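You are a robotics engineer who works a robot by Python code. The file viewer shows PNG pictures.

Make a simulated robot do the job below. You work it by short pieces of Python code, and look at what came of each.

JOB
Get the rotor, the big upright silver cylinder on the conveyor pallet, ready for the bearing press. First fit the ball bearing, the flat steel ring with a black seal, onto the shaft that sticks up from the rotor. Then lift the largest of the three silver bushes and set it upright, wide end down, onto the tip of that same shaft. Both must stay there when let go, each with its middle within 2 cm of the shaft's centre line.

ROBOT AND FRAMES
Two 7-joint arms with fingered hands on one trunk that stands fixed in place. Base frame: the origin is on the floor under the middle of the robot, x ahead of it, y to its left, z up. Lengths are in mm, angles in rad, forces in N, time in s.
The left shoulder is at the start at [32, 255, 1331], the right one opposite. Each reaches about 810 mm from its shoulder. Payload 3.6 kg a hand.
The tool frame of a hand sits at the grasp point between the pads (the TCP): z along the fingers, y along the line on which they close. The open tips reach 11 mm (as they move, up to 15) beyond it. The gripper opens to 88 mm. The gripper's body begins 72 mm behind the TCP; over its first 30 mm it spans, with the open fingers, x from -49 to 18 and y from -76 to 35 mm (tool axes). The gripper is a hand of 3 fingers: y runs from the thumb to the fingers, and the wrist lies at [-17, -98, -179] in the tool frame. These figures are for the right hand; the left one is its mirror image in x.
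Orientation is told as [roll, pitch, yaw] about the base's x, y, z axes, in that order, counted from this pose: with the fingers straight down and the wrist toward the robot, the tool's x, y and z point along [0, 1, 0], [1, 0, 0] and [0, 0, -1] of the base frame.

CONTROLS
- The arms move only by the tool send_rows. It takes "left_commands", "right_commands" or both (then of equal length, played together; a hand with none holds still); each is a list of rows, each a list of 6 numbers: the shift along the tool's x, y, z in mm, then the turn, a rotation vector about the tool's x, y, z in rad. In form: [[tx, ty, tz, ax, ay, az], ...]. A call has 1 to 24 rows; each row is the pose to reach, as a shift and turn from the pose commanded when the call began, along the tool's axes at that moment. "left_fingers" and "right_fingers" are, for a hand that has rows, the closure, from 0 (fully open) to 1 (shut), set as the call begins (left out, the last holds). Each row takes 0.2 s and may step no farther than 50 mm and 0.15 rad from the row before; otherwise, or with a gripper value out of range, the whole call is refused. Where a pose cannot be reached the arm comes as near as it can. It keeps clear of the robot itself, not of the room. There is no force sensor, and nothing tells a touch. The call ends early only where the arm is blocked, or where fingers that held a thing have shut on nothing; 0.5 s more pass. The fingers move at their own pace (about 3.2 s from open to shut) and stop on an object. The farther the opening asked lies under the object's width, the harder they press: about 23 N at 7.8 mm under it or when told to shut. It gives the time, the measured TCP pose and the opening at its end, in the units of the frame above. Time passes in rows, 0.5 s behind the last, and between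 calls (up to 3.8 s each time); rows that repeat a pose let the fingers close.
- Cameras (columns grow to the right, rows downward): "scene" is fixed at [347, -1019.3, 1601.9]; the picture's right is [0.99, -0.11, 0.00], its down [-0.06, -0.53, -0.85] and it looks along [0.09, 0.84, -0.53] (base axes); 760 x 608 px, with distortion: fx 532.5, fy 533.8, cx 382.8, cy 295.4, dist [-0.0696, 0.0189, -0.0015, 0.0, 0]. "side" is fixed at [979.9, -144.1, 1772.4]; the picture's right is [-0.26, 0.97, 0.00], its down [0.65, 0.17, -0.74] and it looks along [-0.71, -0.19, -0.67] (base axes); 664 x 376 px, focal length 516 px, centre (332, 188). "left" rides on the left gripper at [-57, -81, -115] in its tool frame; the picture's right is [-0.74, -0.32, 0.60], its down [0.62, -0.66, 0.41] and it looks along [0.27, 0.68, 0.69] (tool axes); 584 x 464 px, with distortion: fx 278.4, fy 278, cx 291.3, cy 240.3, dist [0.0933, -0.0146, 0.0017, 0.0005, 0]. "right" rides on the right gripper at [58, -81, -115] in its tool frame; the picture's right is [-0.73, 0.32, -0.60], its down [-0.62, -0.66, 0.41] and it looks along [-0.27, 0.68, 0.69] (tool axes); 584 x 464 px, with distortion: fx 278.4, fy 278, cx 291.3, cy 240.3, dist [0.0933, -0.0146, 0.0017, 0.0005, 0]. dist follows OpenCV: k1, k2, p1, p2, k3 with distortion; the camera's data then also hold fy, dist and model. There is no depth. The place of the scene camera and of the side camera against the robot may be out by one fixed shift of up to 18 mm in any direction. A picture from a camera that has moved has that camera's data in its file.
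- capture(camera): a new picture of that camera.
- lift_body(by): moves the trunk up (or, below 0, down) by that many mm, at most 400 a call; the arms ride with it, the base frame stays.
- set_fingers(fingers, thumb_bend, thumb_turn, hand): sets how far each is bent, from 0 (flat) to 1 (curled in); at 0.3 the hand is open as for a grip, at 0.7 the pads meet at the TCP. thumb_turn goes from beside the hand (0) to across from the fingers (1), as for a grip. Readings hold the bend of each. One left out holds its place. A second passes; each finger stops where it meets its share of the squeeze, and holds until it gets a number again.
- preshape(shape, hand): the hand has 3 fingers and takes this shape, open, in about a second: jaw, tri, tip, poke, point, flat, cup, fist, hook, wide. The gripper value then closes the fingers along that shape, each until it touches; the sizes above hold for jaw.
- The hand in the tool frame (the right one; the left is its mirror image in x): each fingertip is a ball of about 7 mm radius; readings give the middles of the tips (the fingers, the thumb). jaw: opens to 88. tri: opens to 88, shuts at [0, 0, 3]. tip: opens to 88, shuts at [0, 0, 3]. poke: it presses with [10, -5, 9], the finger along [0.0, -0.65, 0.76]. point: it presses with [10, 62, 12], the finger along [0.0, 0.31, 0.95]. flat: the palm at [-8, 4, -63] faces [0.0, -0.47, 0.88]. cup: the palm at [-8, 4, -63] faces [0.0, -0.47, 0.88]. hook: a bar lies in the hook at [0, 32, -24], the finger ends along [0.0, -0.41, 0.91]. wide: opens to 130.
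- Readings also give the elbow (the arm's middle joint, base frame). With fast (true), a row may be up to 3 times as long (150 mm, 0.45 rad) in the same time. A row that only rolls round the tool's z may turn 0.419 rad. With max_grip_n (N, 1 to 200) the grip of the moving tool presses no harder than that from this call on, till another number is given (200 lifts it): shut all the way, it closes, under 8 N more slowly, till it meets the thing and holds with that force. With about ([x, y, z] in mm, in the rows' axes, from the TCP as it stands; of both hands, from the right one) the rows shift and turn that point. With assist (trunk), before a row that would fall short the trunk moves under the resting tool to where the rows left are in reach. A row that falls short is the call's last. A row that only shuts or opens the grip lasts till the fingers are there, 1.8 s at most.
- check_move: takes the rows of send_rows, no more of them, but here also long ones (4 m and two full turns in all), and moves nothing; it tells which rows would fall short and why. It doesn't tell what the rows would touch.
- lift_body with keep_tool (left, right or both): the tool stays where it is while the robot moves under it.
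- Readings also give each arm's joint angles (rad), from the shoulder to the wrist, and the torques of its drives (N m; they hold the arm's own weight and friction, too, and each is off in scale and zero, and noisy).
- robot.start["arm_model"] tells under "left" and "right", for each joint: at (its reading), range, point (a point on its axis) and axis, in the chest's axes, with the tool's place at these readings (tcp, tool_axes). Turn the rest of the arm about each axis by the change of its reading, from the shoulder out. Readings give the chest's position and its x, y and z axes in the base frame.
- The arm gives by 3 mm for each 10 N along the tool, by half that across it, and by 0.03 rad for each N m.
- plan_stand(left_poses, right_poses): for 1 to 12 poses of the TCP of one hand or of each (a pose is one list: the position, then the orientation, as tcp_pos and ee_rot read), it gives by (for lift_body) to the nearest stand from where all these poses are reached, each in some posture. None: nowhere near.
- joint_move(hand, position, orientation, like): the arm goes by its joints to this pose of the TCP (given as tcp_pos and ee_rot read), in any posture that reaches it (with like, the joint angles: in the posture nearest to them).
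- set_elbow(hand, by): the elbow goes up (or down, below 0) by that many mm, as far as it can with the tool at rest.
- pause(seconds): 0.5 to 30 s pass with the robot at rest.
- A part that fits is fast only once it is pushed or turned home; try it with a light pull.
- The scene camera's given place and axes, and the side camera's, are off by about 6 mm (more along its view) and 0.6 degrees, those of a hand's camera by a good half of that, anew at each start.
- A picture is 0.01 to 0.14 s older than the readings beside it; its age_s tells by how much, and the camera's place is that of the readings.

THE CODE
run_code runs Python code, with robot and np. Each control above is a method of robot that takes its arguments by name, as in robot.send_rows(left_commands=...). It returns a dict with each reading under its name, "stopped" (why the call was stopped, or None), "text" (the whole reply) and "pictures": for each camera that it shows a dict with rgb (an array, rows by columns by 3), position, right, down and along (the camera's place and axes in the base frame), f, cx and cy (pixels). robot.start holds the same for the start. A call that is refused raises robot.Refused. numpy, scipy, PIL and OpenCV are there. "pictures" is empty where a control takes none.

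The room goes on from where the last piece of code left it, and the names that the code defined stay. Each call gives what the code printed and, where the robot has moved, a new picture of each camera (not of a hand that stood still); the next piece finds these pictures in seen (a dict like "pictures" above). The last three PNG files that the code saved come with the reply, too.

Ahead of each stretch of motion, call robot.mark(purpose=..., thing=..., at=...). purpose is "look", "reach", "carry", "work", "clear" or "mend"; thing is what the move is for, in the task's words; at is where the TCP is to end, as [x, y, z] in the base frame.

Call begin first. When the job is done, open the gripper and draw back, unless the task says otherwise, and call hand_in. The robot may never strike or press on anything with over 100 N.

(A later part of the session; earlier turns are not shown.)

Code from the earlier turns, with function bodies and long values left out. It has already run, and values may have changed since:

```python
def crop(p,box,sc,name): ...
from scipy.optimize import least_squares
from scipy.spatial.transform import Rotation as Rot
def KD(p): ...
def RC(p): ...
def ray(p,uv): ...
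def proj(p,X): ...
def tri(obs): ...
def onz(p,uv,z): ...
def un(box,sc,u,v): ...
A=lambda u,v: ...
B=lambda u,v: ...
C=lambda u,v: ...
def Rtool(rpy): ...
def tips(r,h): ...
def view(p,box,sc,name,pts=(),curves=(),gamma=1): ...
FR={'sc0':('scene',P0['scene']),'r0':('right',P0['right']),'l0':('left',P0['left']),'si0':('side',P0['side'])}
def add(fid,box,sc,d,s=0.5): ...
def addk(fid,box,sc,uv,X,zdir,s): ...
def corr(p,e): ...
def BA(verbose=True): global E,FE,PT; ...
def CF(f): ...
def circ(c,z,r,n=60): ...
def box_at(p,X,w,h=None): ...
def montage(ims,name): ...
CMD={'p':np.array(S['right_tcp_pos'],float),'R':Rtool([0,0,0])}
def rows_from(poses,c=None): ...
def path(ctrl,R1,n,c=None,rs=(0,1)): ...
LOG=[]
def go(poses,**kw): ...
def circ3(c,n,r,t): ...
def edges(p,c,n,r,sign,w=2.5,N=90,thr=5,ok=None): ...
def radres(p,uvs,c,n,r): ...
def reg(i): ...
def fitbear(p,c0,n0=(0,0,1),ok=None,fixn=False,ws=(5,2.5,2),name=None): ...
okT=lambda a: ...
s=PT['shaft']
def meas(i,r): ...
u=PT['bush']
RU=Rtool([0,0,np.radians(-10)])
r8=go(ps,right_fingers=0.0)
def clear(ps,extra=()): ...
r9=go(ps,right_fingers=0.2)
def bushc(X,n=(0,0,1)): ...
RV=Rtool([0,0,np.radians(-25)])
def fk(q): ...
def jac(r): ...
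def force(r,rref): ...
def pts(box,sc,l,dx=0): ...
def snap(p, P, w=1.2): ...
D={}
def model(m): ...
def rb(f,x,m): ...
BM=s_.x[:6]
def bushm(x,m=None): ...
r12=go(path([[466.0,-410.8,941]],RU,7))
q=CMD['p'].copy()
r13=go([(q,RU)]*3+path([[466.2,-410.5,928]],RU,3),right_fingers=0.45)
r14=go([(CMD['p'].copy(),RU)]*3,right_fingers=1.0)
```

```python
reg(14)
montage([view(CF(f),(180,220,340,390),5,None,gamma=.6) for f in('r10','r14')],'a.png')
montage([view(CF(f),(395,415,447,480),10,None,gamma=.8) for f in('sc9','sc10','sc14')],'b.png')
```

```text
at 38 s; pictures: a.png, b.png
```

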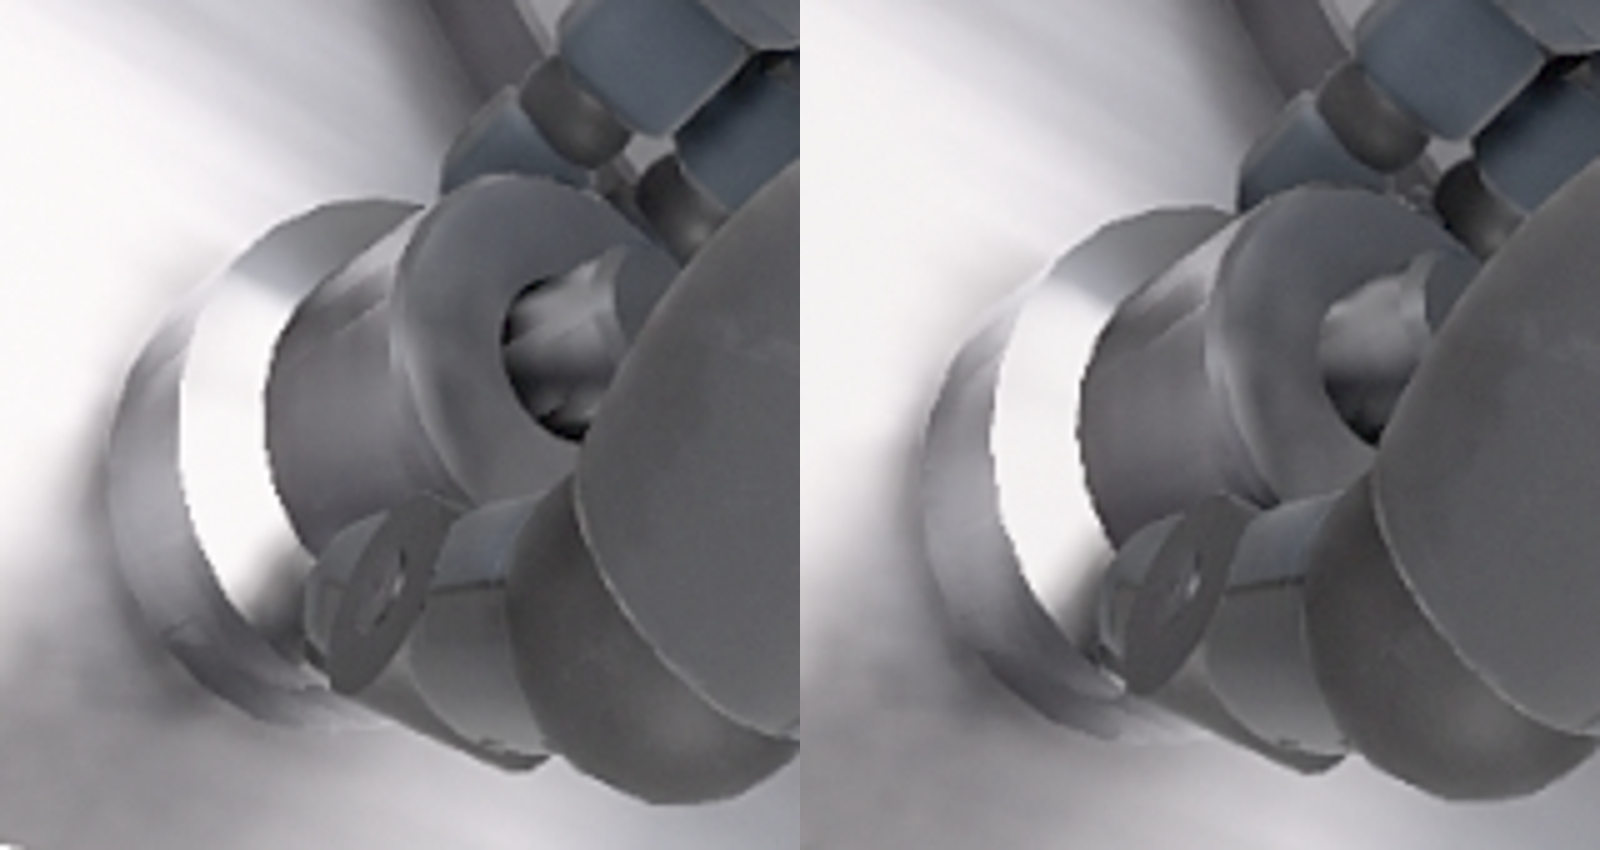

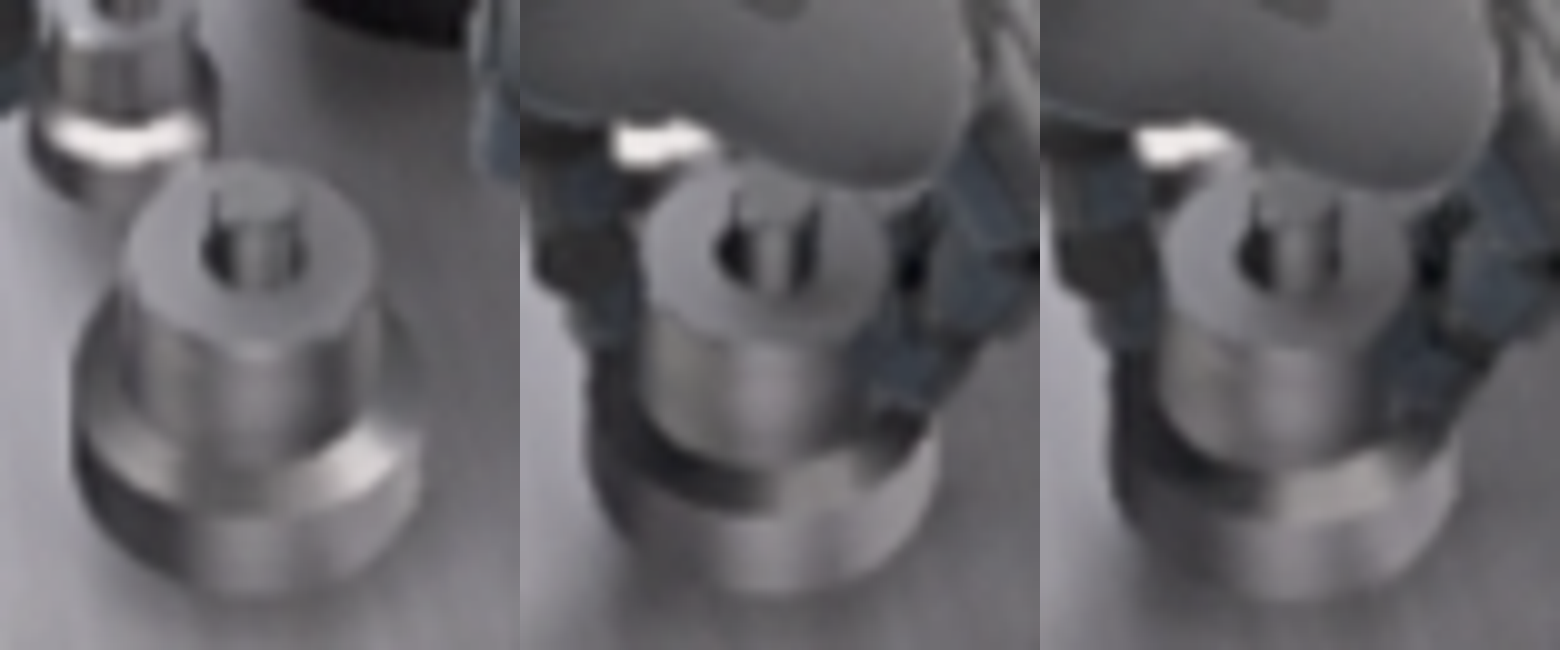

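```python
robot.mark(purpose='carry',thing='largest silver bush',at=[float(s[0]),float(s[1]),1237])
r15=go(path([[466.6,-409.9,930],[466.6,-409.9,933],[466.6,-409.9,948]],RU,8))
print(force(r15,r13))
```

```text
stopped None cmd [ 466.6 -409.9  948. ]
  t 39.4
  right_tcp_pos [466.7, -408.1, 950.2]
  right_ee_rot [0.005, -0.002, -0.174]
  right_opening 29.8
  right_shape jaw
  right_bend [0.56, 0.6, 1.0]
  right_fingertips [[9.8, 22.4, 4.2], [-9.8, 23.2, 3.8], [2.8, -26.3, 2.8]]
  right_joint angles [0.742, 1.216, -1.18, 1.817, 0.572, -0.834, 1.112]
  right_joint torques [10.6, 8.73, 8.77, 2.45, -0.75, 0.61, 0.12]
  right_elbow [129.9, -538.7, 1236.7]
  chest position [16.9, -2.2, 1330.4]
(array([ 0.56 ,  0.558, -7.519]), array([ 0.223, -0.128, -0.029, -0.143,  0.041,  0.015, -0.052]))
at 39 s; pictures: scene, right, side
```

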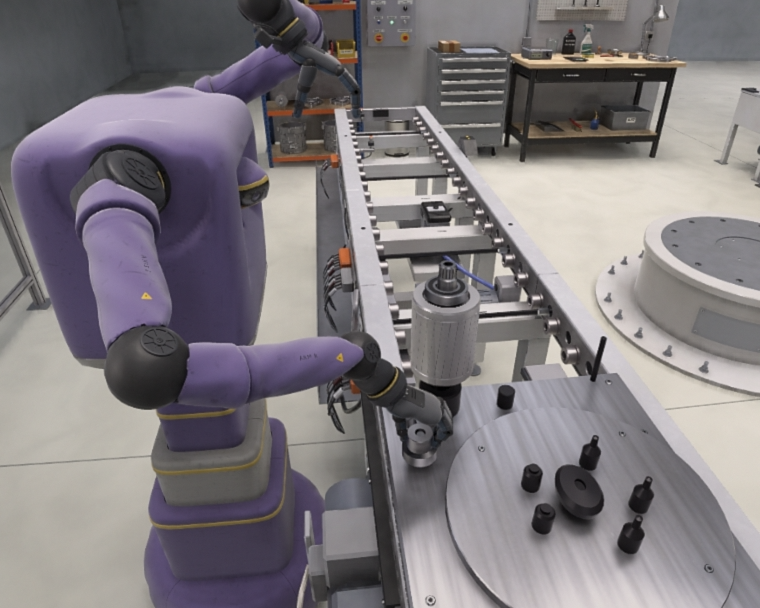

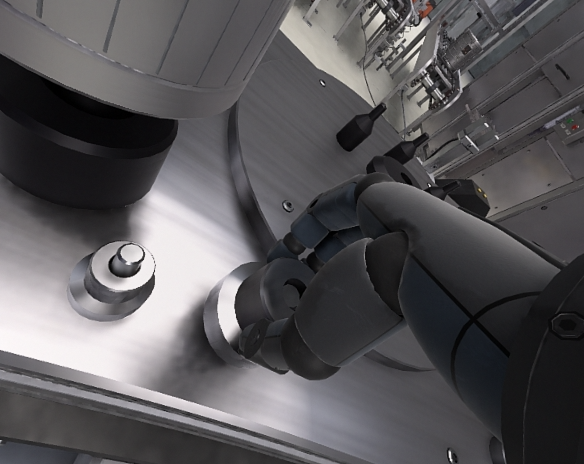

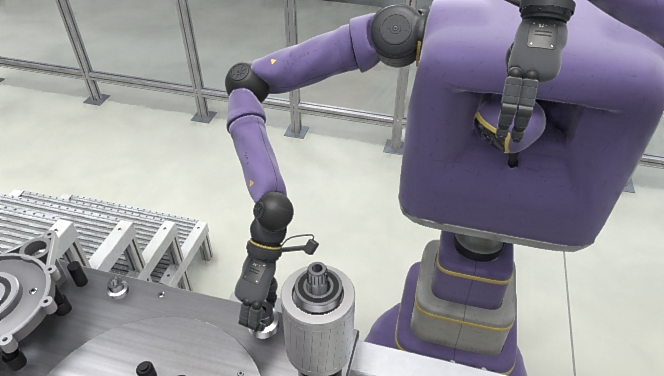

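```python
reg(15)
montage([view(CF(f),(180,220,340,390),5,None,gamma=.6) for f in('r14','r15')],'a.png')
montage([view(CF(f),(395,405,447,480),10,None,gamma=.8) for f in('sc14','sc15')],'b.png')
```

```text
at 39 s; pictures: a.png, b.png
```

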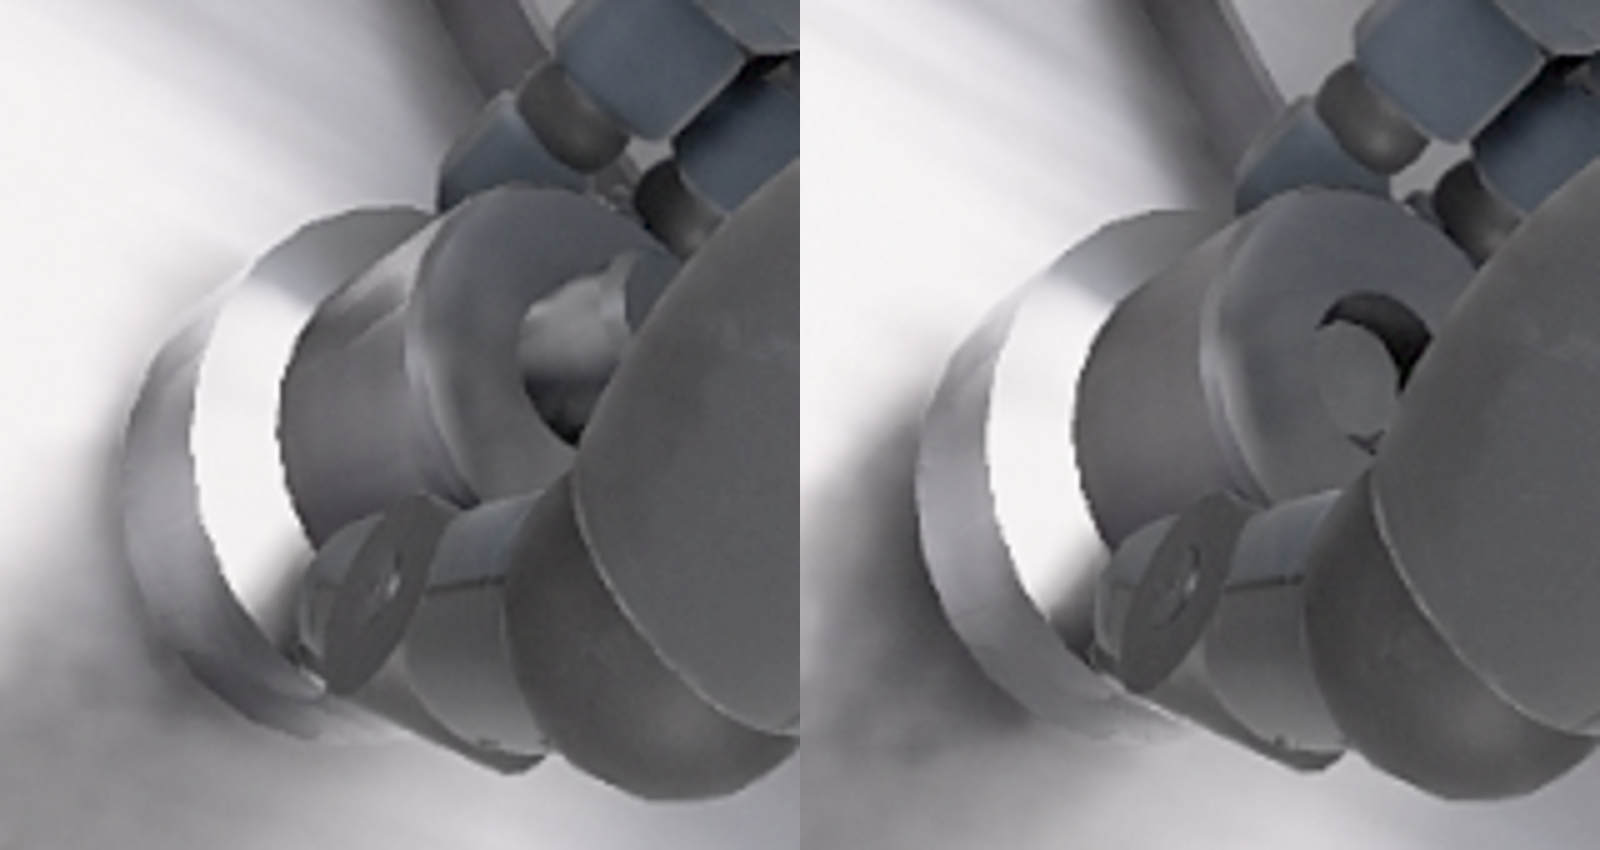

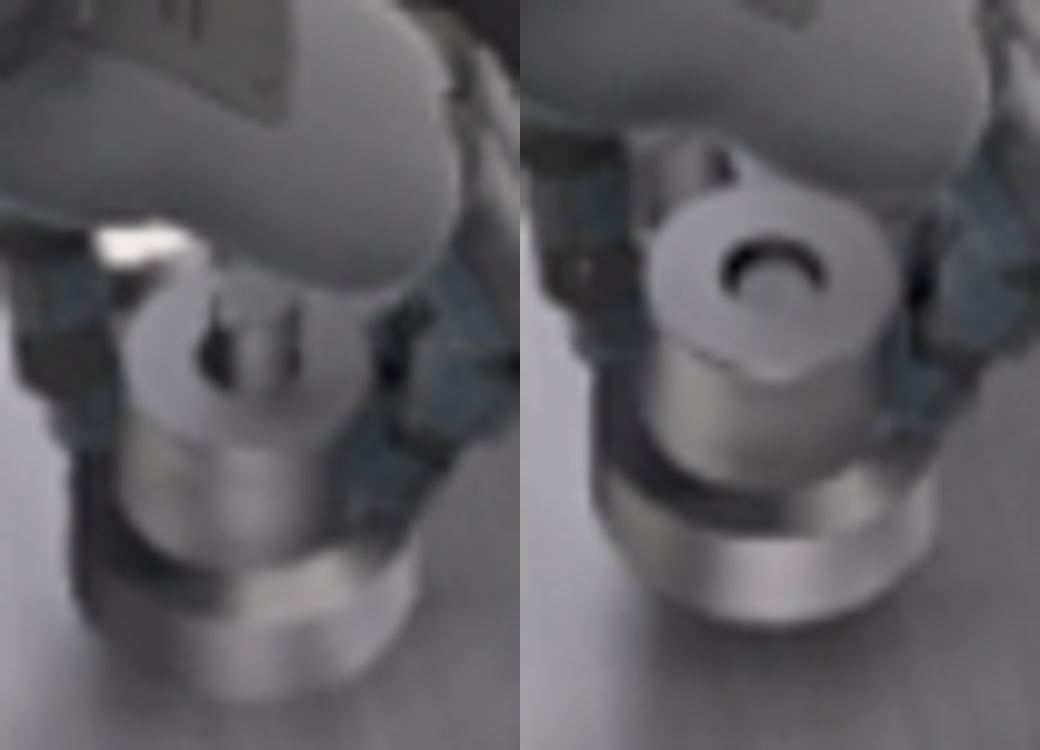

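```python
robot.mark(purpose='carry',thing='largest silver bush',at=[float(s[0]),float(s[1]),1237])
q=CMD['p'].copy();dz=np.cumsum([1.5,3,4,4,4,4,4,4,4,4,4,4.5,5,5,3])
r16=go([(q+[0,.1,d],RU) for d in dz])
print(force(r16,r9))
```

```text
stopped None cmd [ 466.6 -409.8 1006. ]
  t 42.7
  right_tcp_pos [466.1, -408.2, 1008.2]
  right_ee_rot [0.005, -0.002, -0.174]
  right_opening 29.8
  right_shape jaw
  right_bend [0.56, 0.59, 1.0]
  right_fingertips [[9.8, 22.4, 4.2], [-9.8, 23.2, 3.8], [0.0, -27.1, 2.6]]
  right_joint angles [0.819, 1.29, -1.126, 1.929, 0.702, -0.942, 1.045]
  right_joint torques [10.43, 8.2, 8.97, 2.32, -0.68, 0.63, 0.06]
  right_elbow [119.2, -550.2, 1259.4]
  chest position [16.8, -2.2, 1330.5]
(array([ 0.756,  0.126, -7.589]), array([-0.126, -0.512,  0.223,  0.136, -0.036, -0.004, -0.09 ]))
at 43 s; pictures: scene, right, side
```

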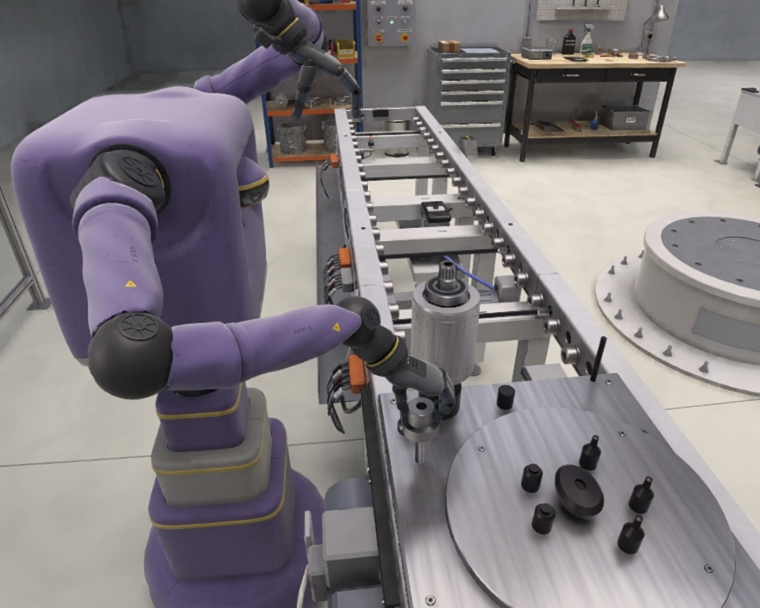

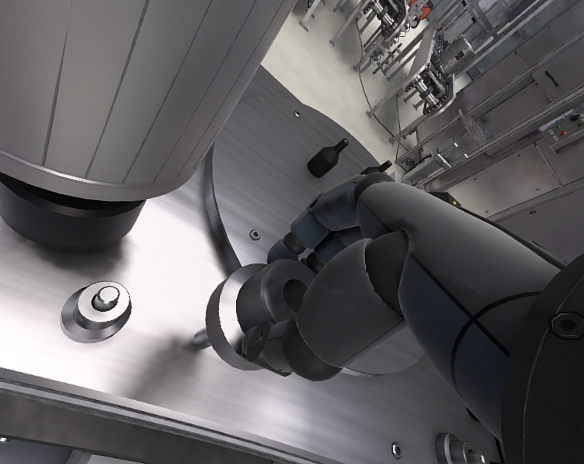

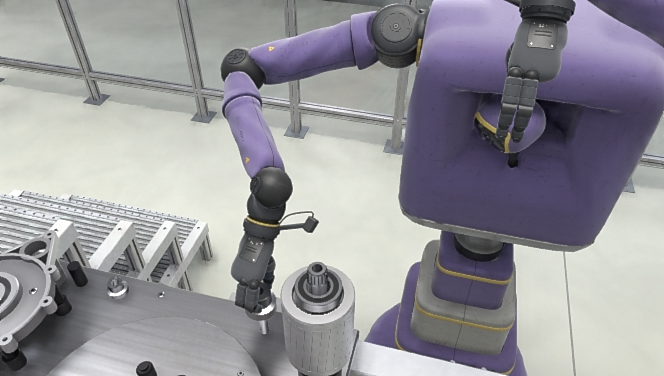

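```python
reg(16)
montage([view(CF(f),(180,220,340,390),5,None,gamma=.6) for f in('r15','r16')],'a.png')
U=u+[0,0,77]
montage([view(CF(f),box_at(CF(f),U-[0,0,40],50),8,None,(),bushc(U),gamma=.7) for f in('sc16','si16')],'c.png')
```

```text
at 43 s; pictures: a.png, c.png
```

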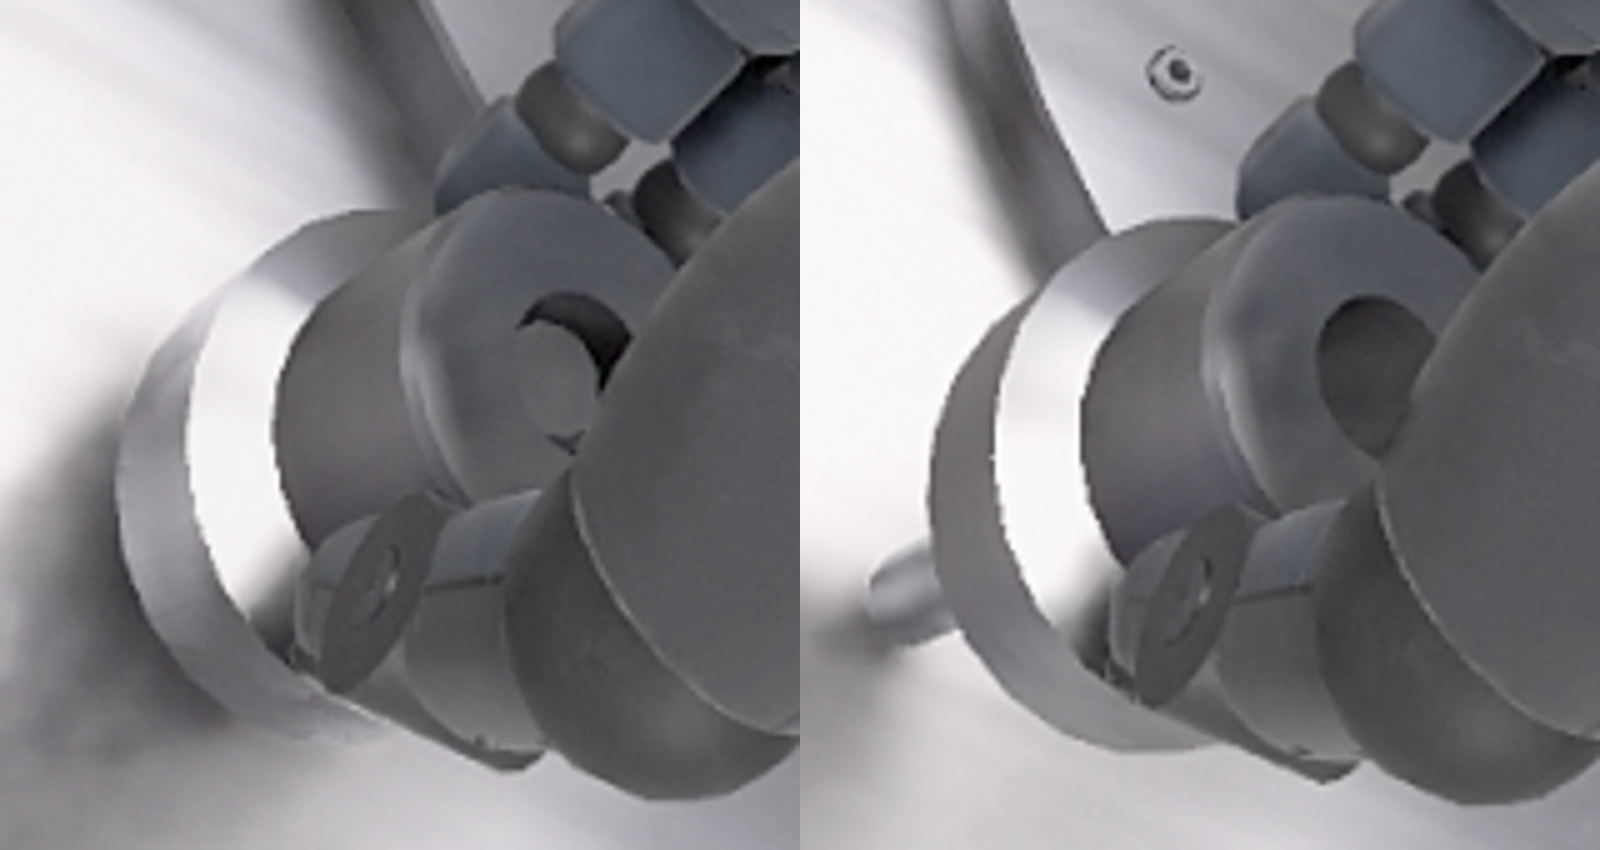

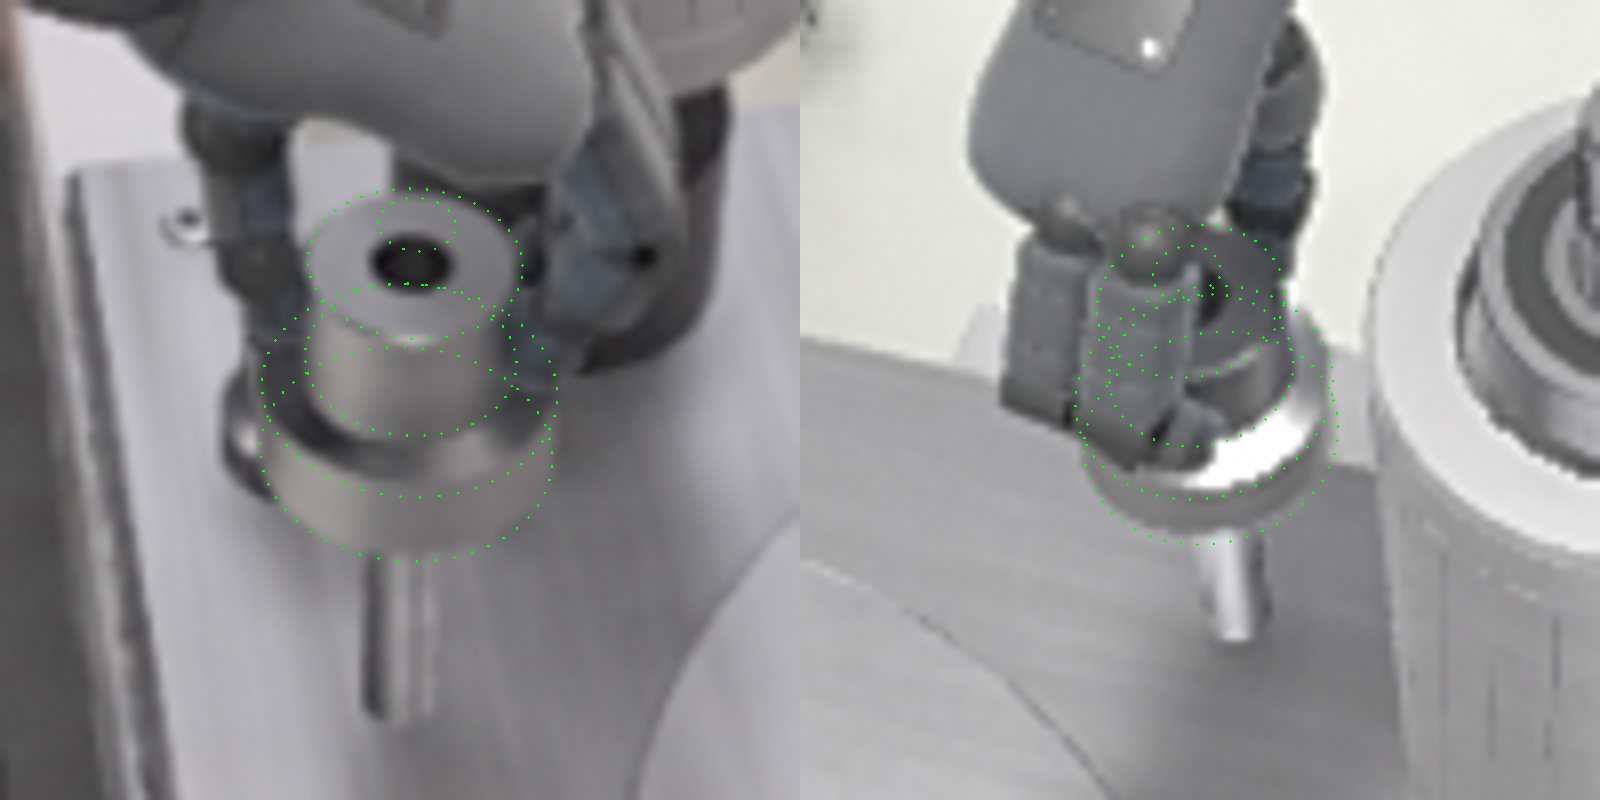

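```python
ps=path([[466,-410,1150],[462,-415,1310],[s[0],s[1]-30,1290],[s[0]+1.8,s[1]-.8,1251]],RV,24,rs=(.2,.95))
print(np.array([p for p,R in ps]).round()[10:]);print(clear(ps,[(np.array([30*np.cos(a),30*np.sin(a),40]),0) for a in np.arange(0,6.28,.3)]+[([0,0,40],0)]))
ck=robot.check_move(right_commands=rows_from(ps))['text'];print(ck)
if ck.startswith('every row'):
    robot.mark(purpose='carry',thing='largest silver bush',at=[float(s[0])+1,float(s[1]),1237])
    r17=go(ps)
```

```text
[[ 470. -403. 1165.]
 [ 472. -399. 1189.]
 [ 475. -393. 1212.]
 [ 480. -384. 1233.]
 [ 486. -372. 1252.]
 [ 494. -358. 1265.]
 [ 502. -341. 1273.]
 [ 510. -325. 1274.]
 [ 516. -311. 1271.]
 [ 521. -299. 1266.]
 [ 524. -291. 1261.]
 [ 525. -285. 1256.]
 [ 526. -282. 1252.]
 [ 526. -281. 1251.]]
[55. 55. 55. 55. 55. 55. 55. 54. 53. 51. 48. 43. 46. 55. 55. 45. 38. 35.
 32. 27. 22. 17. 13. 12.]
every row is in reach
right fingertips at the last pose, as now bent (base frame): [[550.0, -280.0, 1248.0], [541.0, -298.0, 1248.0], [500.0, -268.0, 1249.0]]
stopped None cmd [ 525.584 -281.011 1251.   ]
  t 47.8
  right_tcp_pos [525.5, -279.0, 1251.3]
  right_ee_rot [0.0, 0.001, -0.438]
  right_opening 28.9
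  right_shape jaw
  right_bend [0.56, 0.6, 1.0]
  right_fingertips [[9.8, 22.4, 4.2], [-9.8, 23.2, 3.8], [0.0, -27.1, 2.6]]
  right_joint angles [1.436, 0.794, -1.018, 1.861, 0.901, -1.869, 1.216]
  right_joint torques [14.77, 1.07, 8.49, 1.22, -1.09, 0.59, 0.14]
  right_elbow [267.3, -459.3, 1310.0]
  chest position [16.6, -1.6, 1332.6]
at 48 s; pictures: scene, right, side
```

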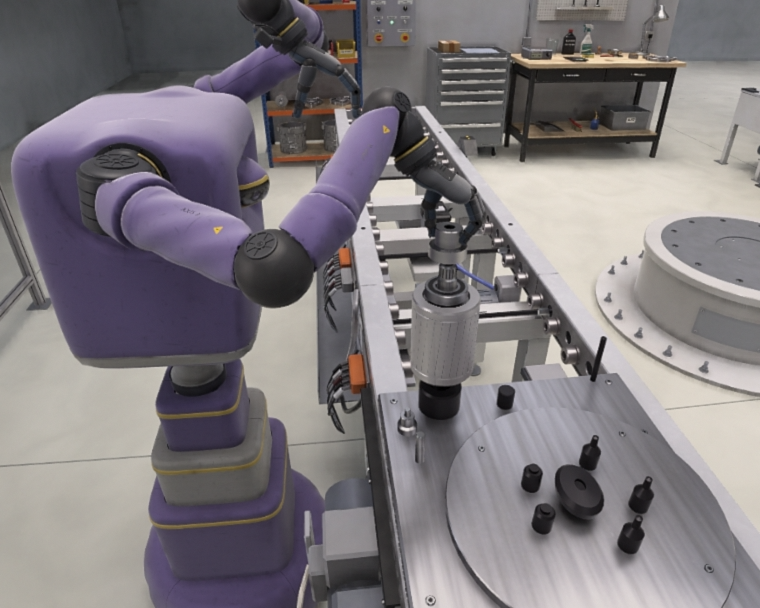

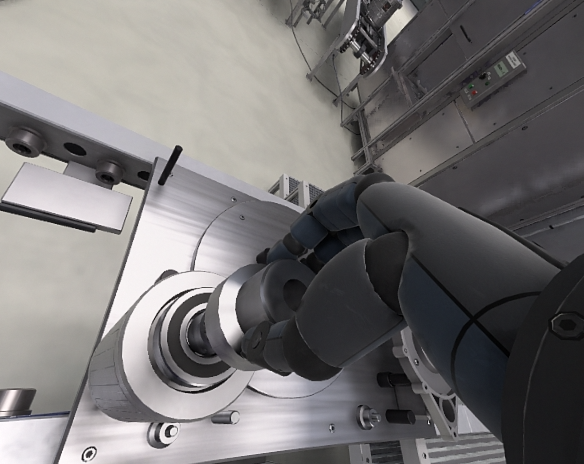

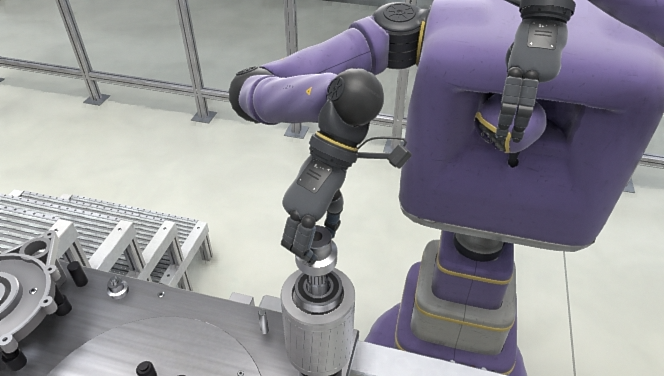

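```python
reg(17);FR['l17']=('left',robot.capture(camera='left')['pictures']['left'])
montage([view(CF(f),(180,220,340,390),5,None,gamma=.6) for f in('r16','r17')],'a.png')
U=np.r_[s[:2],u[2]+77+245]
montage([view(CF(f),box_at(CF(f),s+[0,0,25],w,int(w*1.3)),sc,None,curves=bushm(np.r_[U,0,0]),gamma=.7) for f,w,sc in(('sc17',30,9),('si17',34,8),('l17',54,5))],'c.png')
```

```text
at 48 s; pictures: a.png, c.png
```

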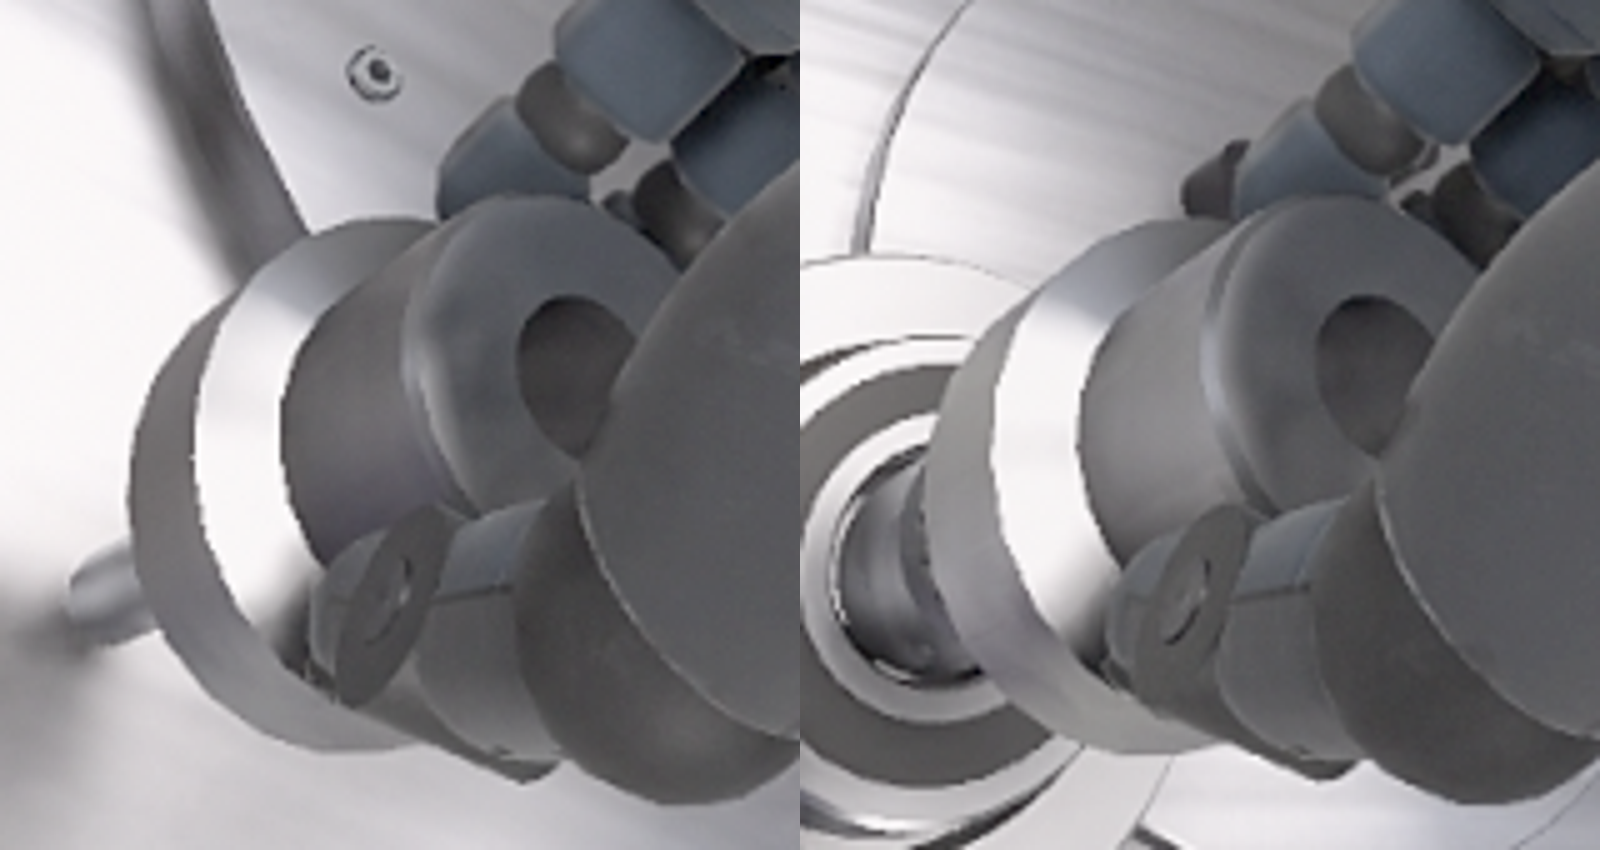

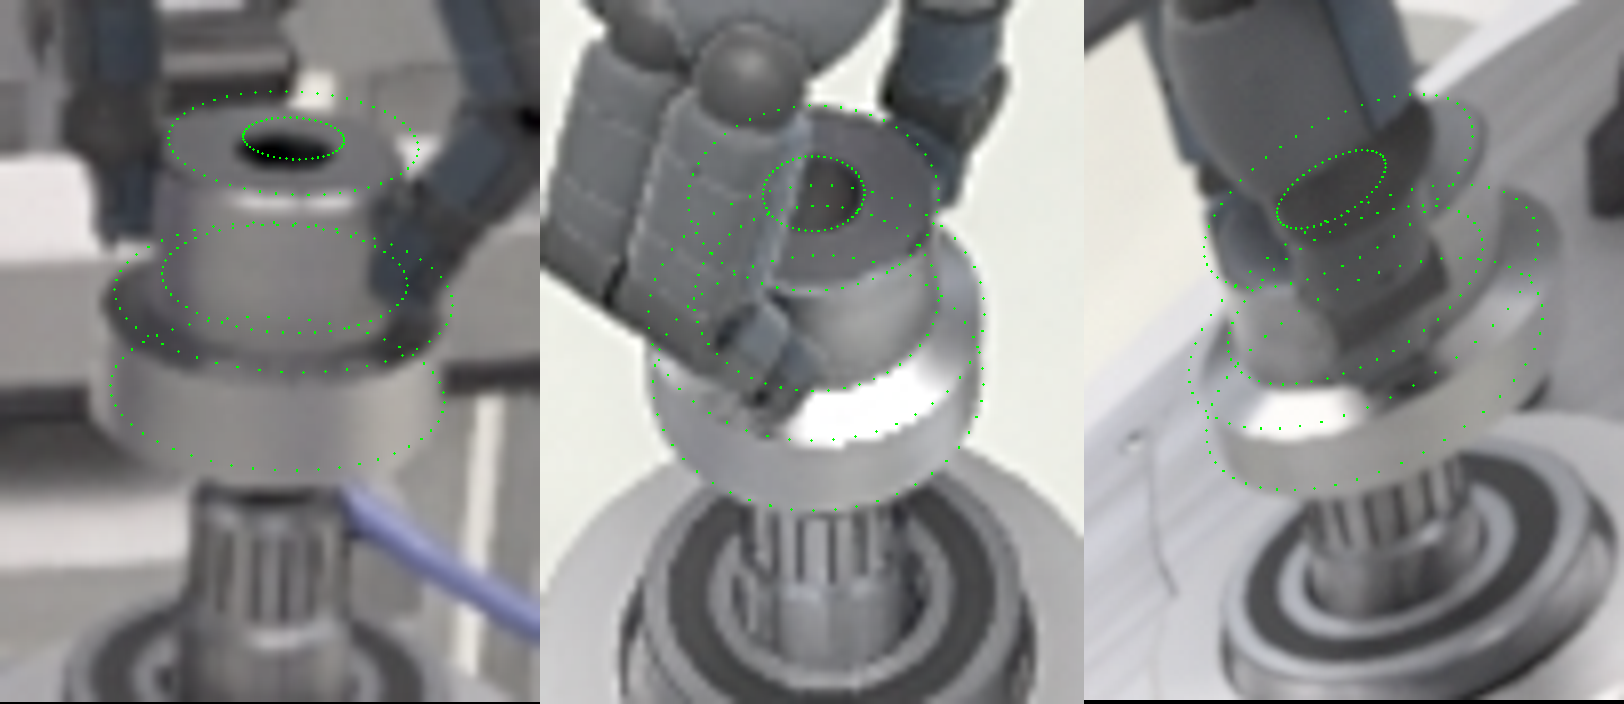

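```python
D['r17']=dict(hole=pts((180,220),5,[(1362,295),(1335,305),(1319,335),(1318,380),(1332,425),(1355,450),(1372,457),(1400,303),(1428,328)],800),
  c1=pts((180,220),5,[(1120,322),(1095,360),(1081,410),(1080,465),(1093,520),(1118,565),(1160,285)],800),
  c2=pts((180,220),5,[(1025,305),(1003,360),(993,430),(998,500),(1020,575),(1055,635),(1085,665),(1100,243),(1140,224),(1190,218)],800),
  bot=pts((180,220),5,[(958,365),(933,420),(926,490),(933,560),(962,640),(1010,703),(1075,745),(1140,753)],800))
for k in D['r17']: D['r17'][k]=snap(FR['r17'][1],D['r17'][k])
s_=least_squares(lambda x:rb('r17',x,BM),np.r_[U,0,0],loss='soft_l1',f_scale=.2);print('hand',s_.x,np.median(abs(s_.fun)))
xh=s_.x
b1=box_at(CF('sc17'),s+[0,0,25],30,39);b2=box_at(CF('si17'),s+[0,0,25],34,44)
D['sc17']=dict(hole=pts(b1,9,[(234,148),(338,152),(286,130),(286,170)]),c2=pts(b1,9,[(102,300),(130,340),(200,367),(280,377),(360,371)]),bot=pts(b1,9,[(100,410),(160,460),(230,478),(290,481),(350,476)]))
D['si17']=dict(hole=pts(b2,8,[(868,197),(850,168),(820,160),(850,228),(815,237)],540),c1=pts(b2,8,[(830,391),(870,384),(905,363)],540),c2=pts(b2,8,[(800,443),(850,445),(900,432),(945,402),(655,365),(690,405)],540),bot=pts(b2,8,[(700,473),(760,504),(820,513),(880,503),(935,473)],540))
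for f in('sc17','si17'):
    for k in D[f]: D[f][k]=snap(FR[f][1],D[f][k],.8)
BM2=BM*29.7/29.22
s_=least_squares(lambda x:np.r_[rb('sc17',x,BM2),rb('si17',x,BM2),(x[3:]-xh[3:])*40],xh,loss='soft_l1',f_scale=.4);x=s_.x;print('fixed',x,np.median(abs(s_.fun)))
n=np.r_[x[3:],1];n/=np.linalg.norm(n);bot=x[:3]-50.3*n;print('bottom',bot,bot-s)
montage([view(CF(f),box_at(CF(f),s+[0,0,25],w,int(w*1.3)),sc,None,curves=bushm(x),gamma=.7) for f,w,sc in(('sc17',30,9),('si17',34,8),('l17',54,5))],'c.png')
```

```text
hand [ 521.581 -277.059 1265.4      0.013    0.023] 0.06941884270402099
fixed [ 522.692 -280.363 1264.491    0.017    0.027] 0.33382283805729784
bottom [ 521.862 -281.712 1214.216] [-1.923 -1.501 15.639]
at 48 s; pictures: c.png
```

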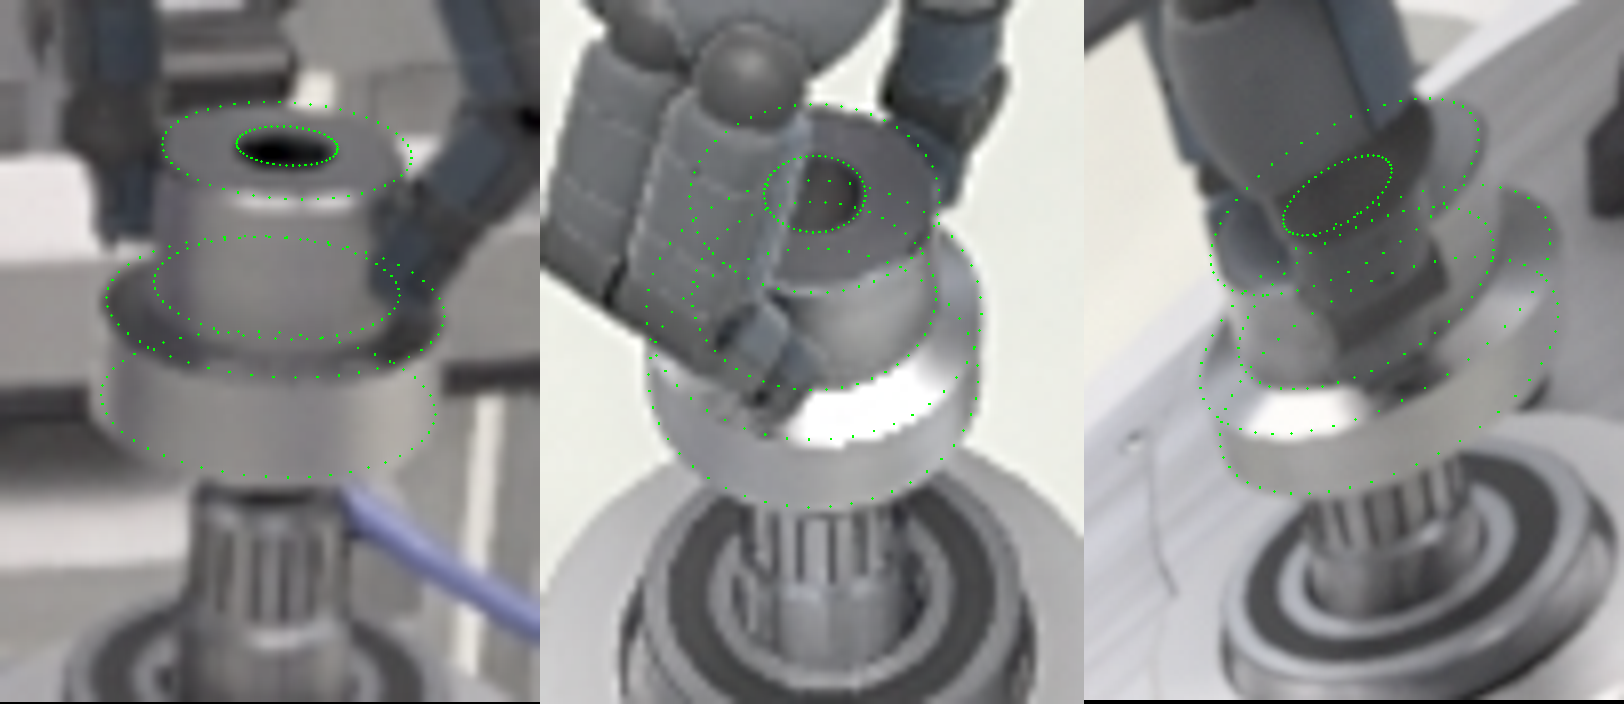

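```python
n=np.array([.014,.024,1]);n/=np.linalg.norm(n)
Q=Rot.from_rotvec(np.cross(n,[0,0,1])).as_matrix()
tcp=CMD['p']+[-.4,1.4,1.5]
newtcp=s+Q@(tcp-bot);q=CMD['p']+newtcp-tcp;RW=Q@RV;print(q)
robot.mark(purpose='carry',thing='largest silver bush',at=[float(v) for v in newtcp])
r18=go(path([q+[0,0,11],q+[0,0,7],q],RW,7,rs=(0,.7)))
print(force(r18,r8),force(r17,r8))
```

```text
[ 526.971 -280.43  1235.443]
stopped None cmd [ 526.971 -280.43  1235.443]
  t 49.5
  right_tcp_pos [526.3, -279.5, 1237.1]
  right_ee_rot [0.026, 0.0, -0.437]
  right_opening 28.9
  right_shape jaw
  right_bend [0.56, 0.6, 1.0]
  right_fingertips [[9.8, 22.4, 4.2], [-9.8, 23.2, 3.8], [0.0, -27.1, 2.6]]
  right_joint angles [1.417, 0.819, -1.038, 1.876, 0.901, -1.817, 1.244]
  right_joint torques [14.69, 0.76, 8.96, 0.85, -1.03, 0.46, 0.12]
  right_elbow [262.6, -468.9, 1303.3]
  chest position [16.7, -2.0, 1330.9]
(array([ 0.575, -0.421, -6.995]), array([ 0.004, -1.066,  0.234, -0.434, -0.008, -0.02 , -0.07 ])) (array([-0.091, -0.738, -6.89 ]), array([ 0.087, -0.58 , -0.173, -0.022, -0.034,  0.001, -0.067]))
at 49 s; pictures: scene, right, side
```

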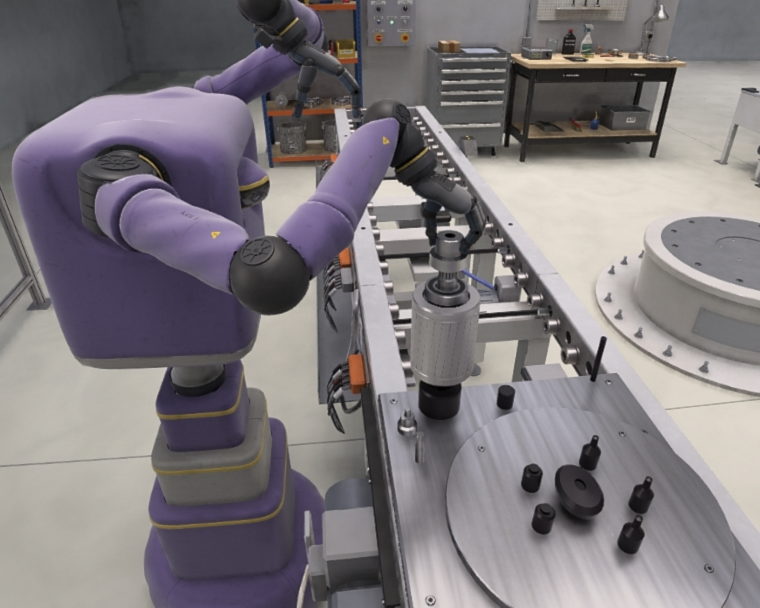

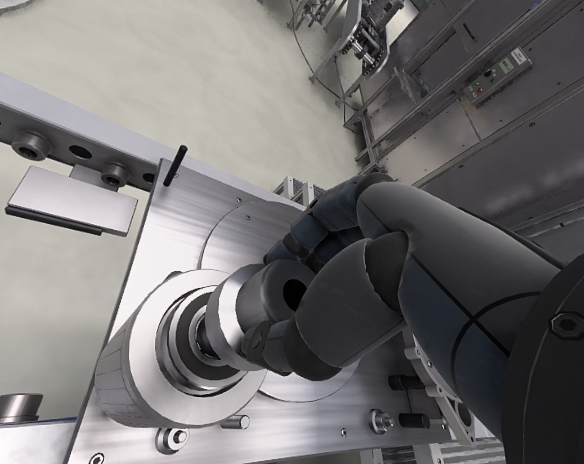

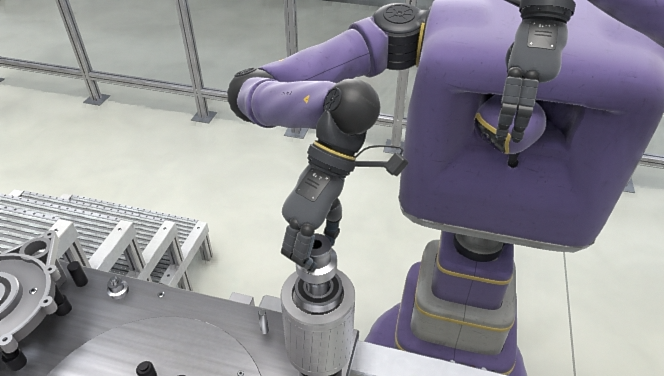

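```python
reg(18);FR['l18']=('left',robot.capture(camera='left')['pictures']['left'])
montage([view(CF(f),(180,220,340,390),5,None,gamma=.6) for f in('r17','r18')],'a.png')
xg=np.r_[s+[0,0,50.3],0,0]
montage([view(CF(f),box_at(CF(f),s+[0,0,15],w,int(w*1.3)),sc,None,curves=bushm(xg),gamma=.7) for f,w,sc in(('sc18',30,9),('si18',34,8),('l18',54,5))],'c.png')
```

```text
at 49 s; pictures: a.png, c.png
```

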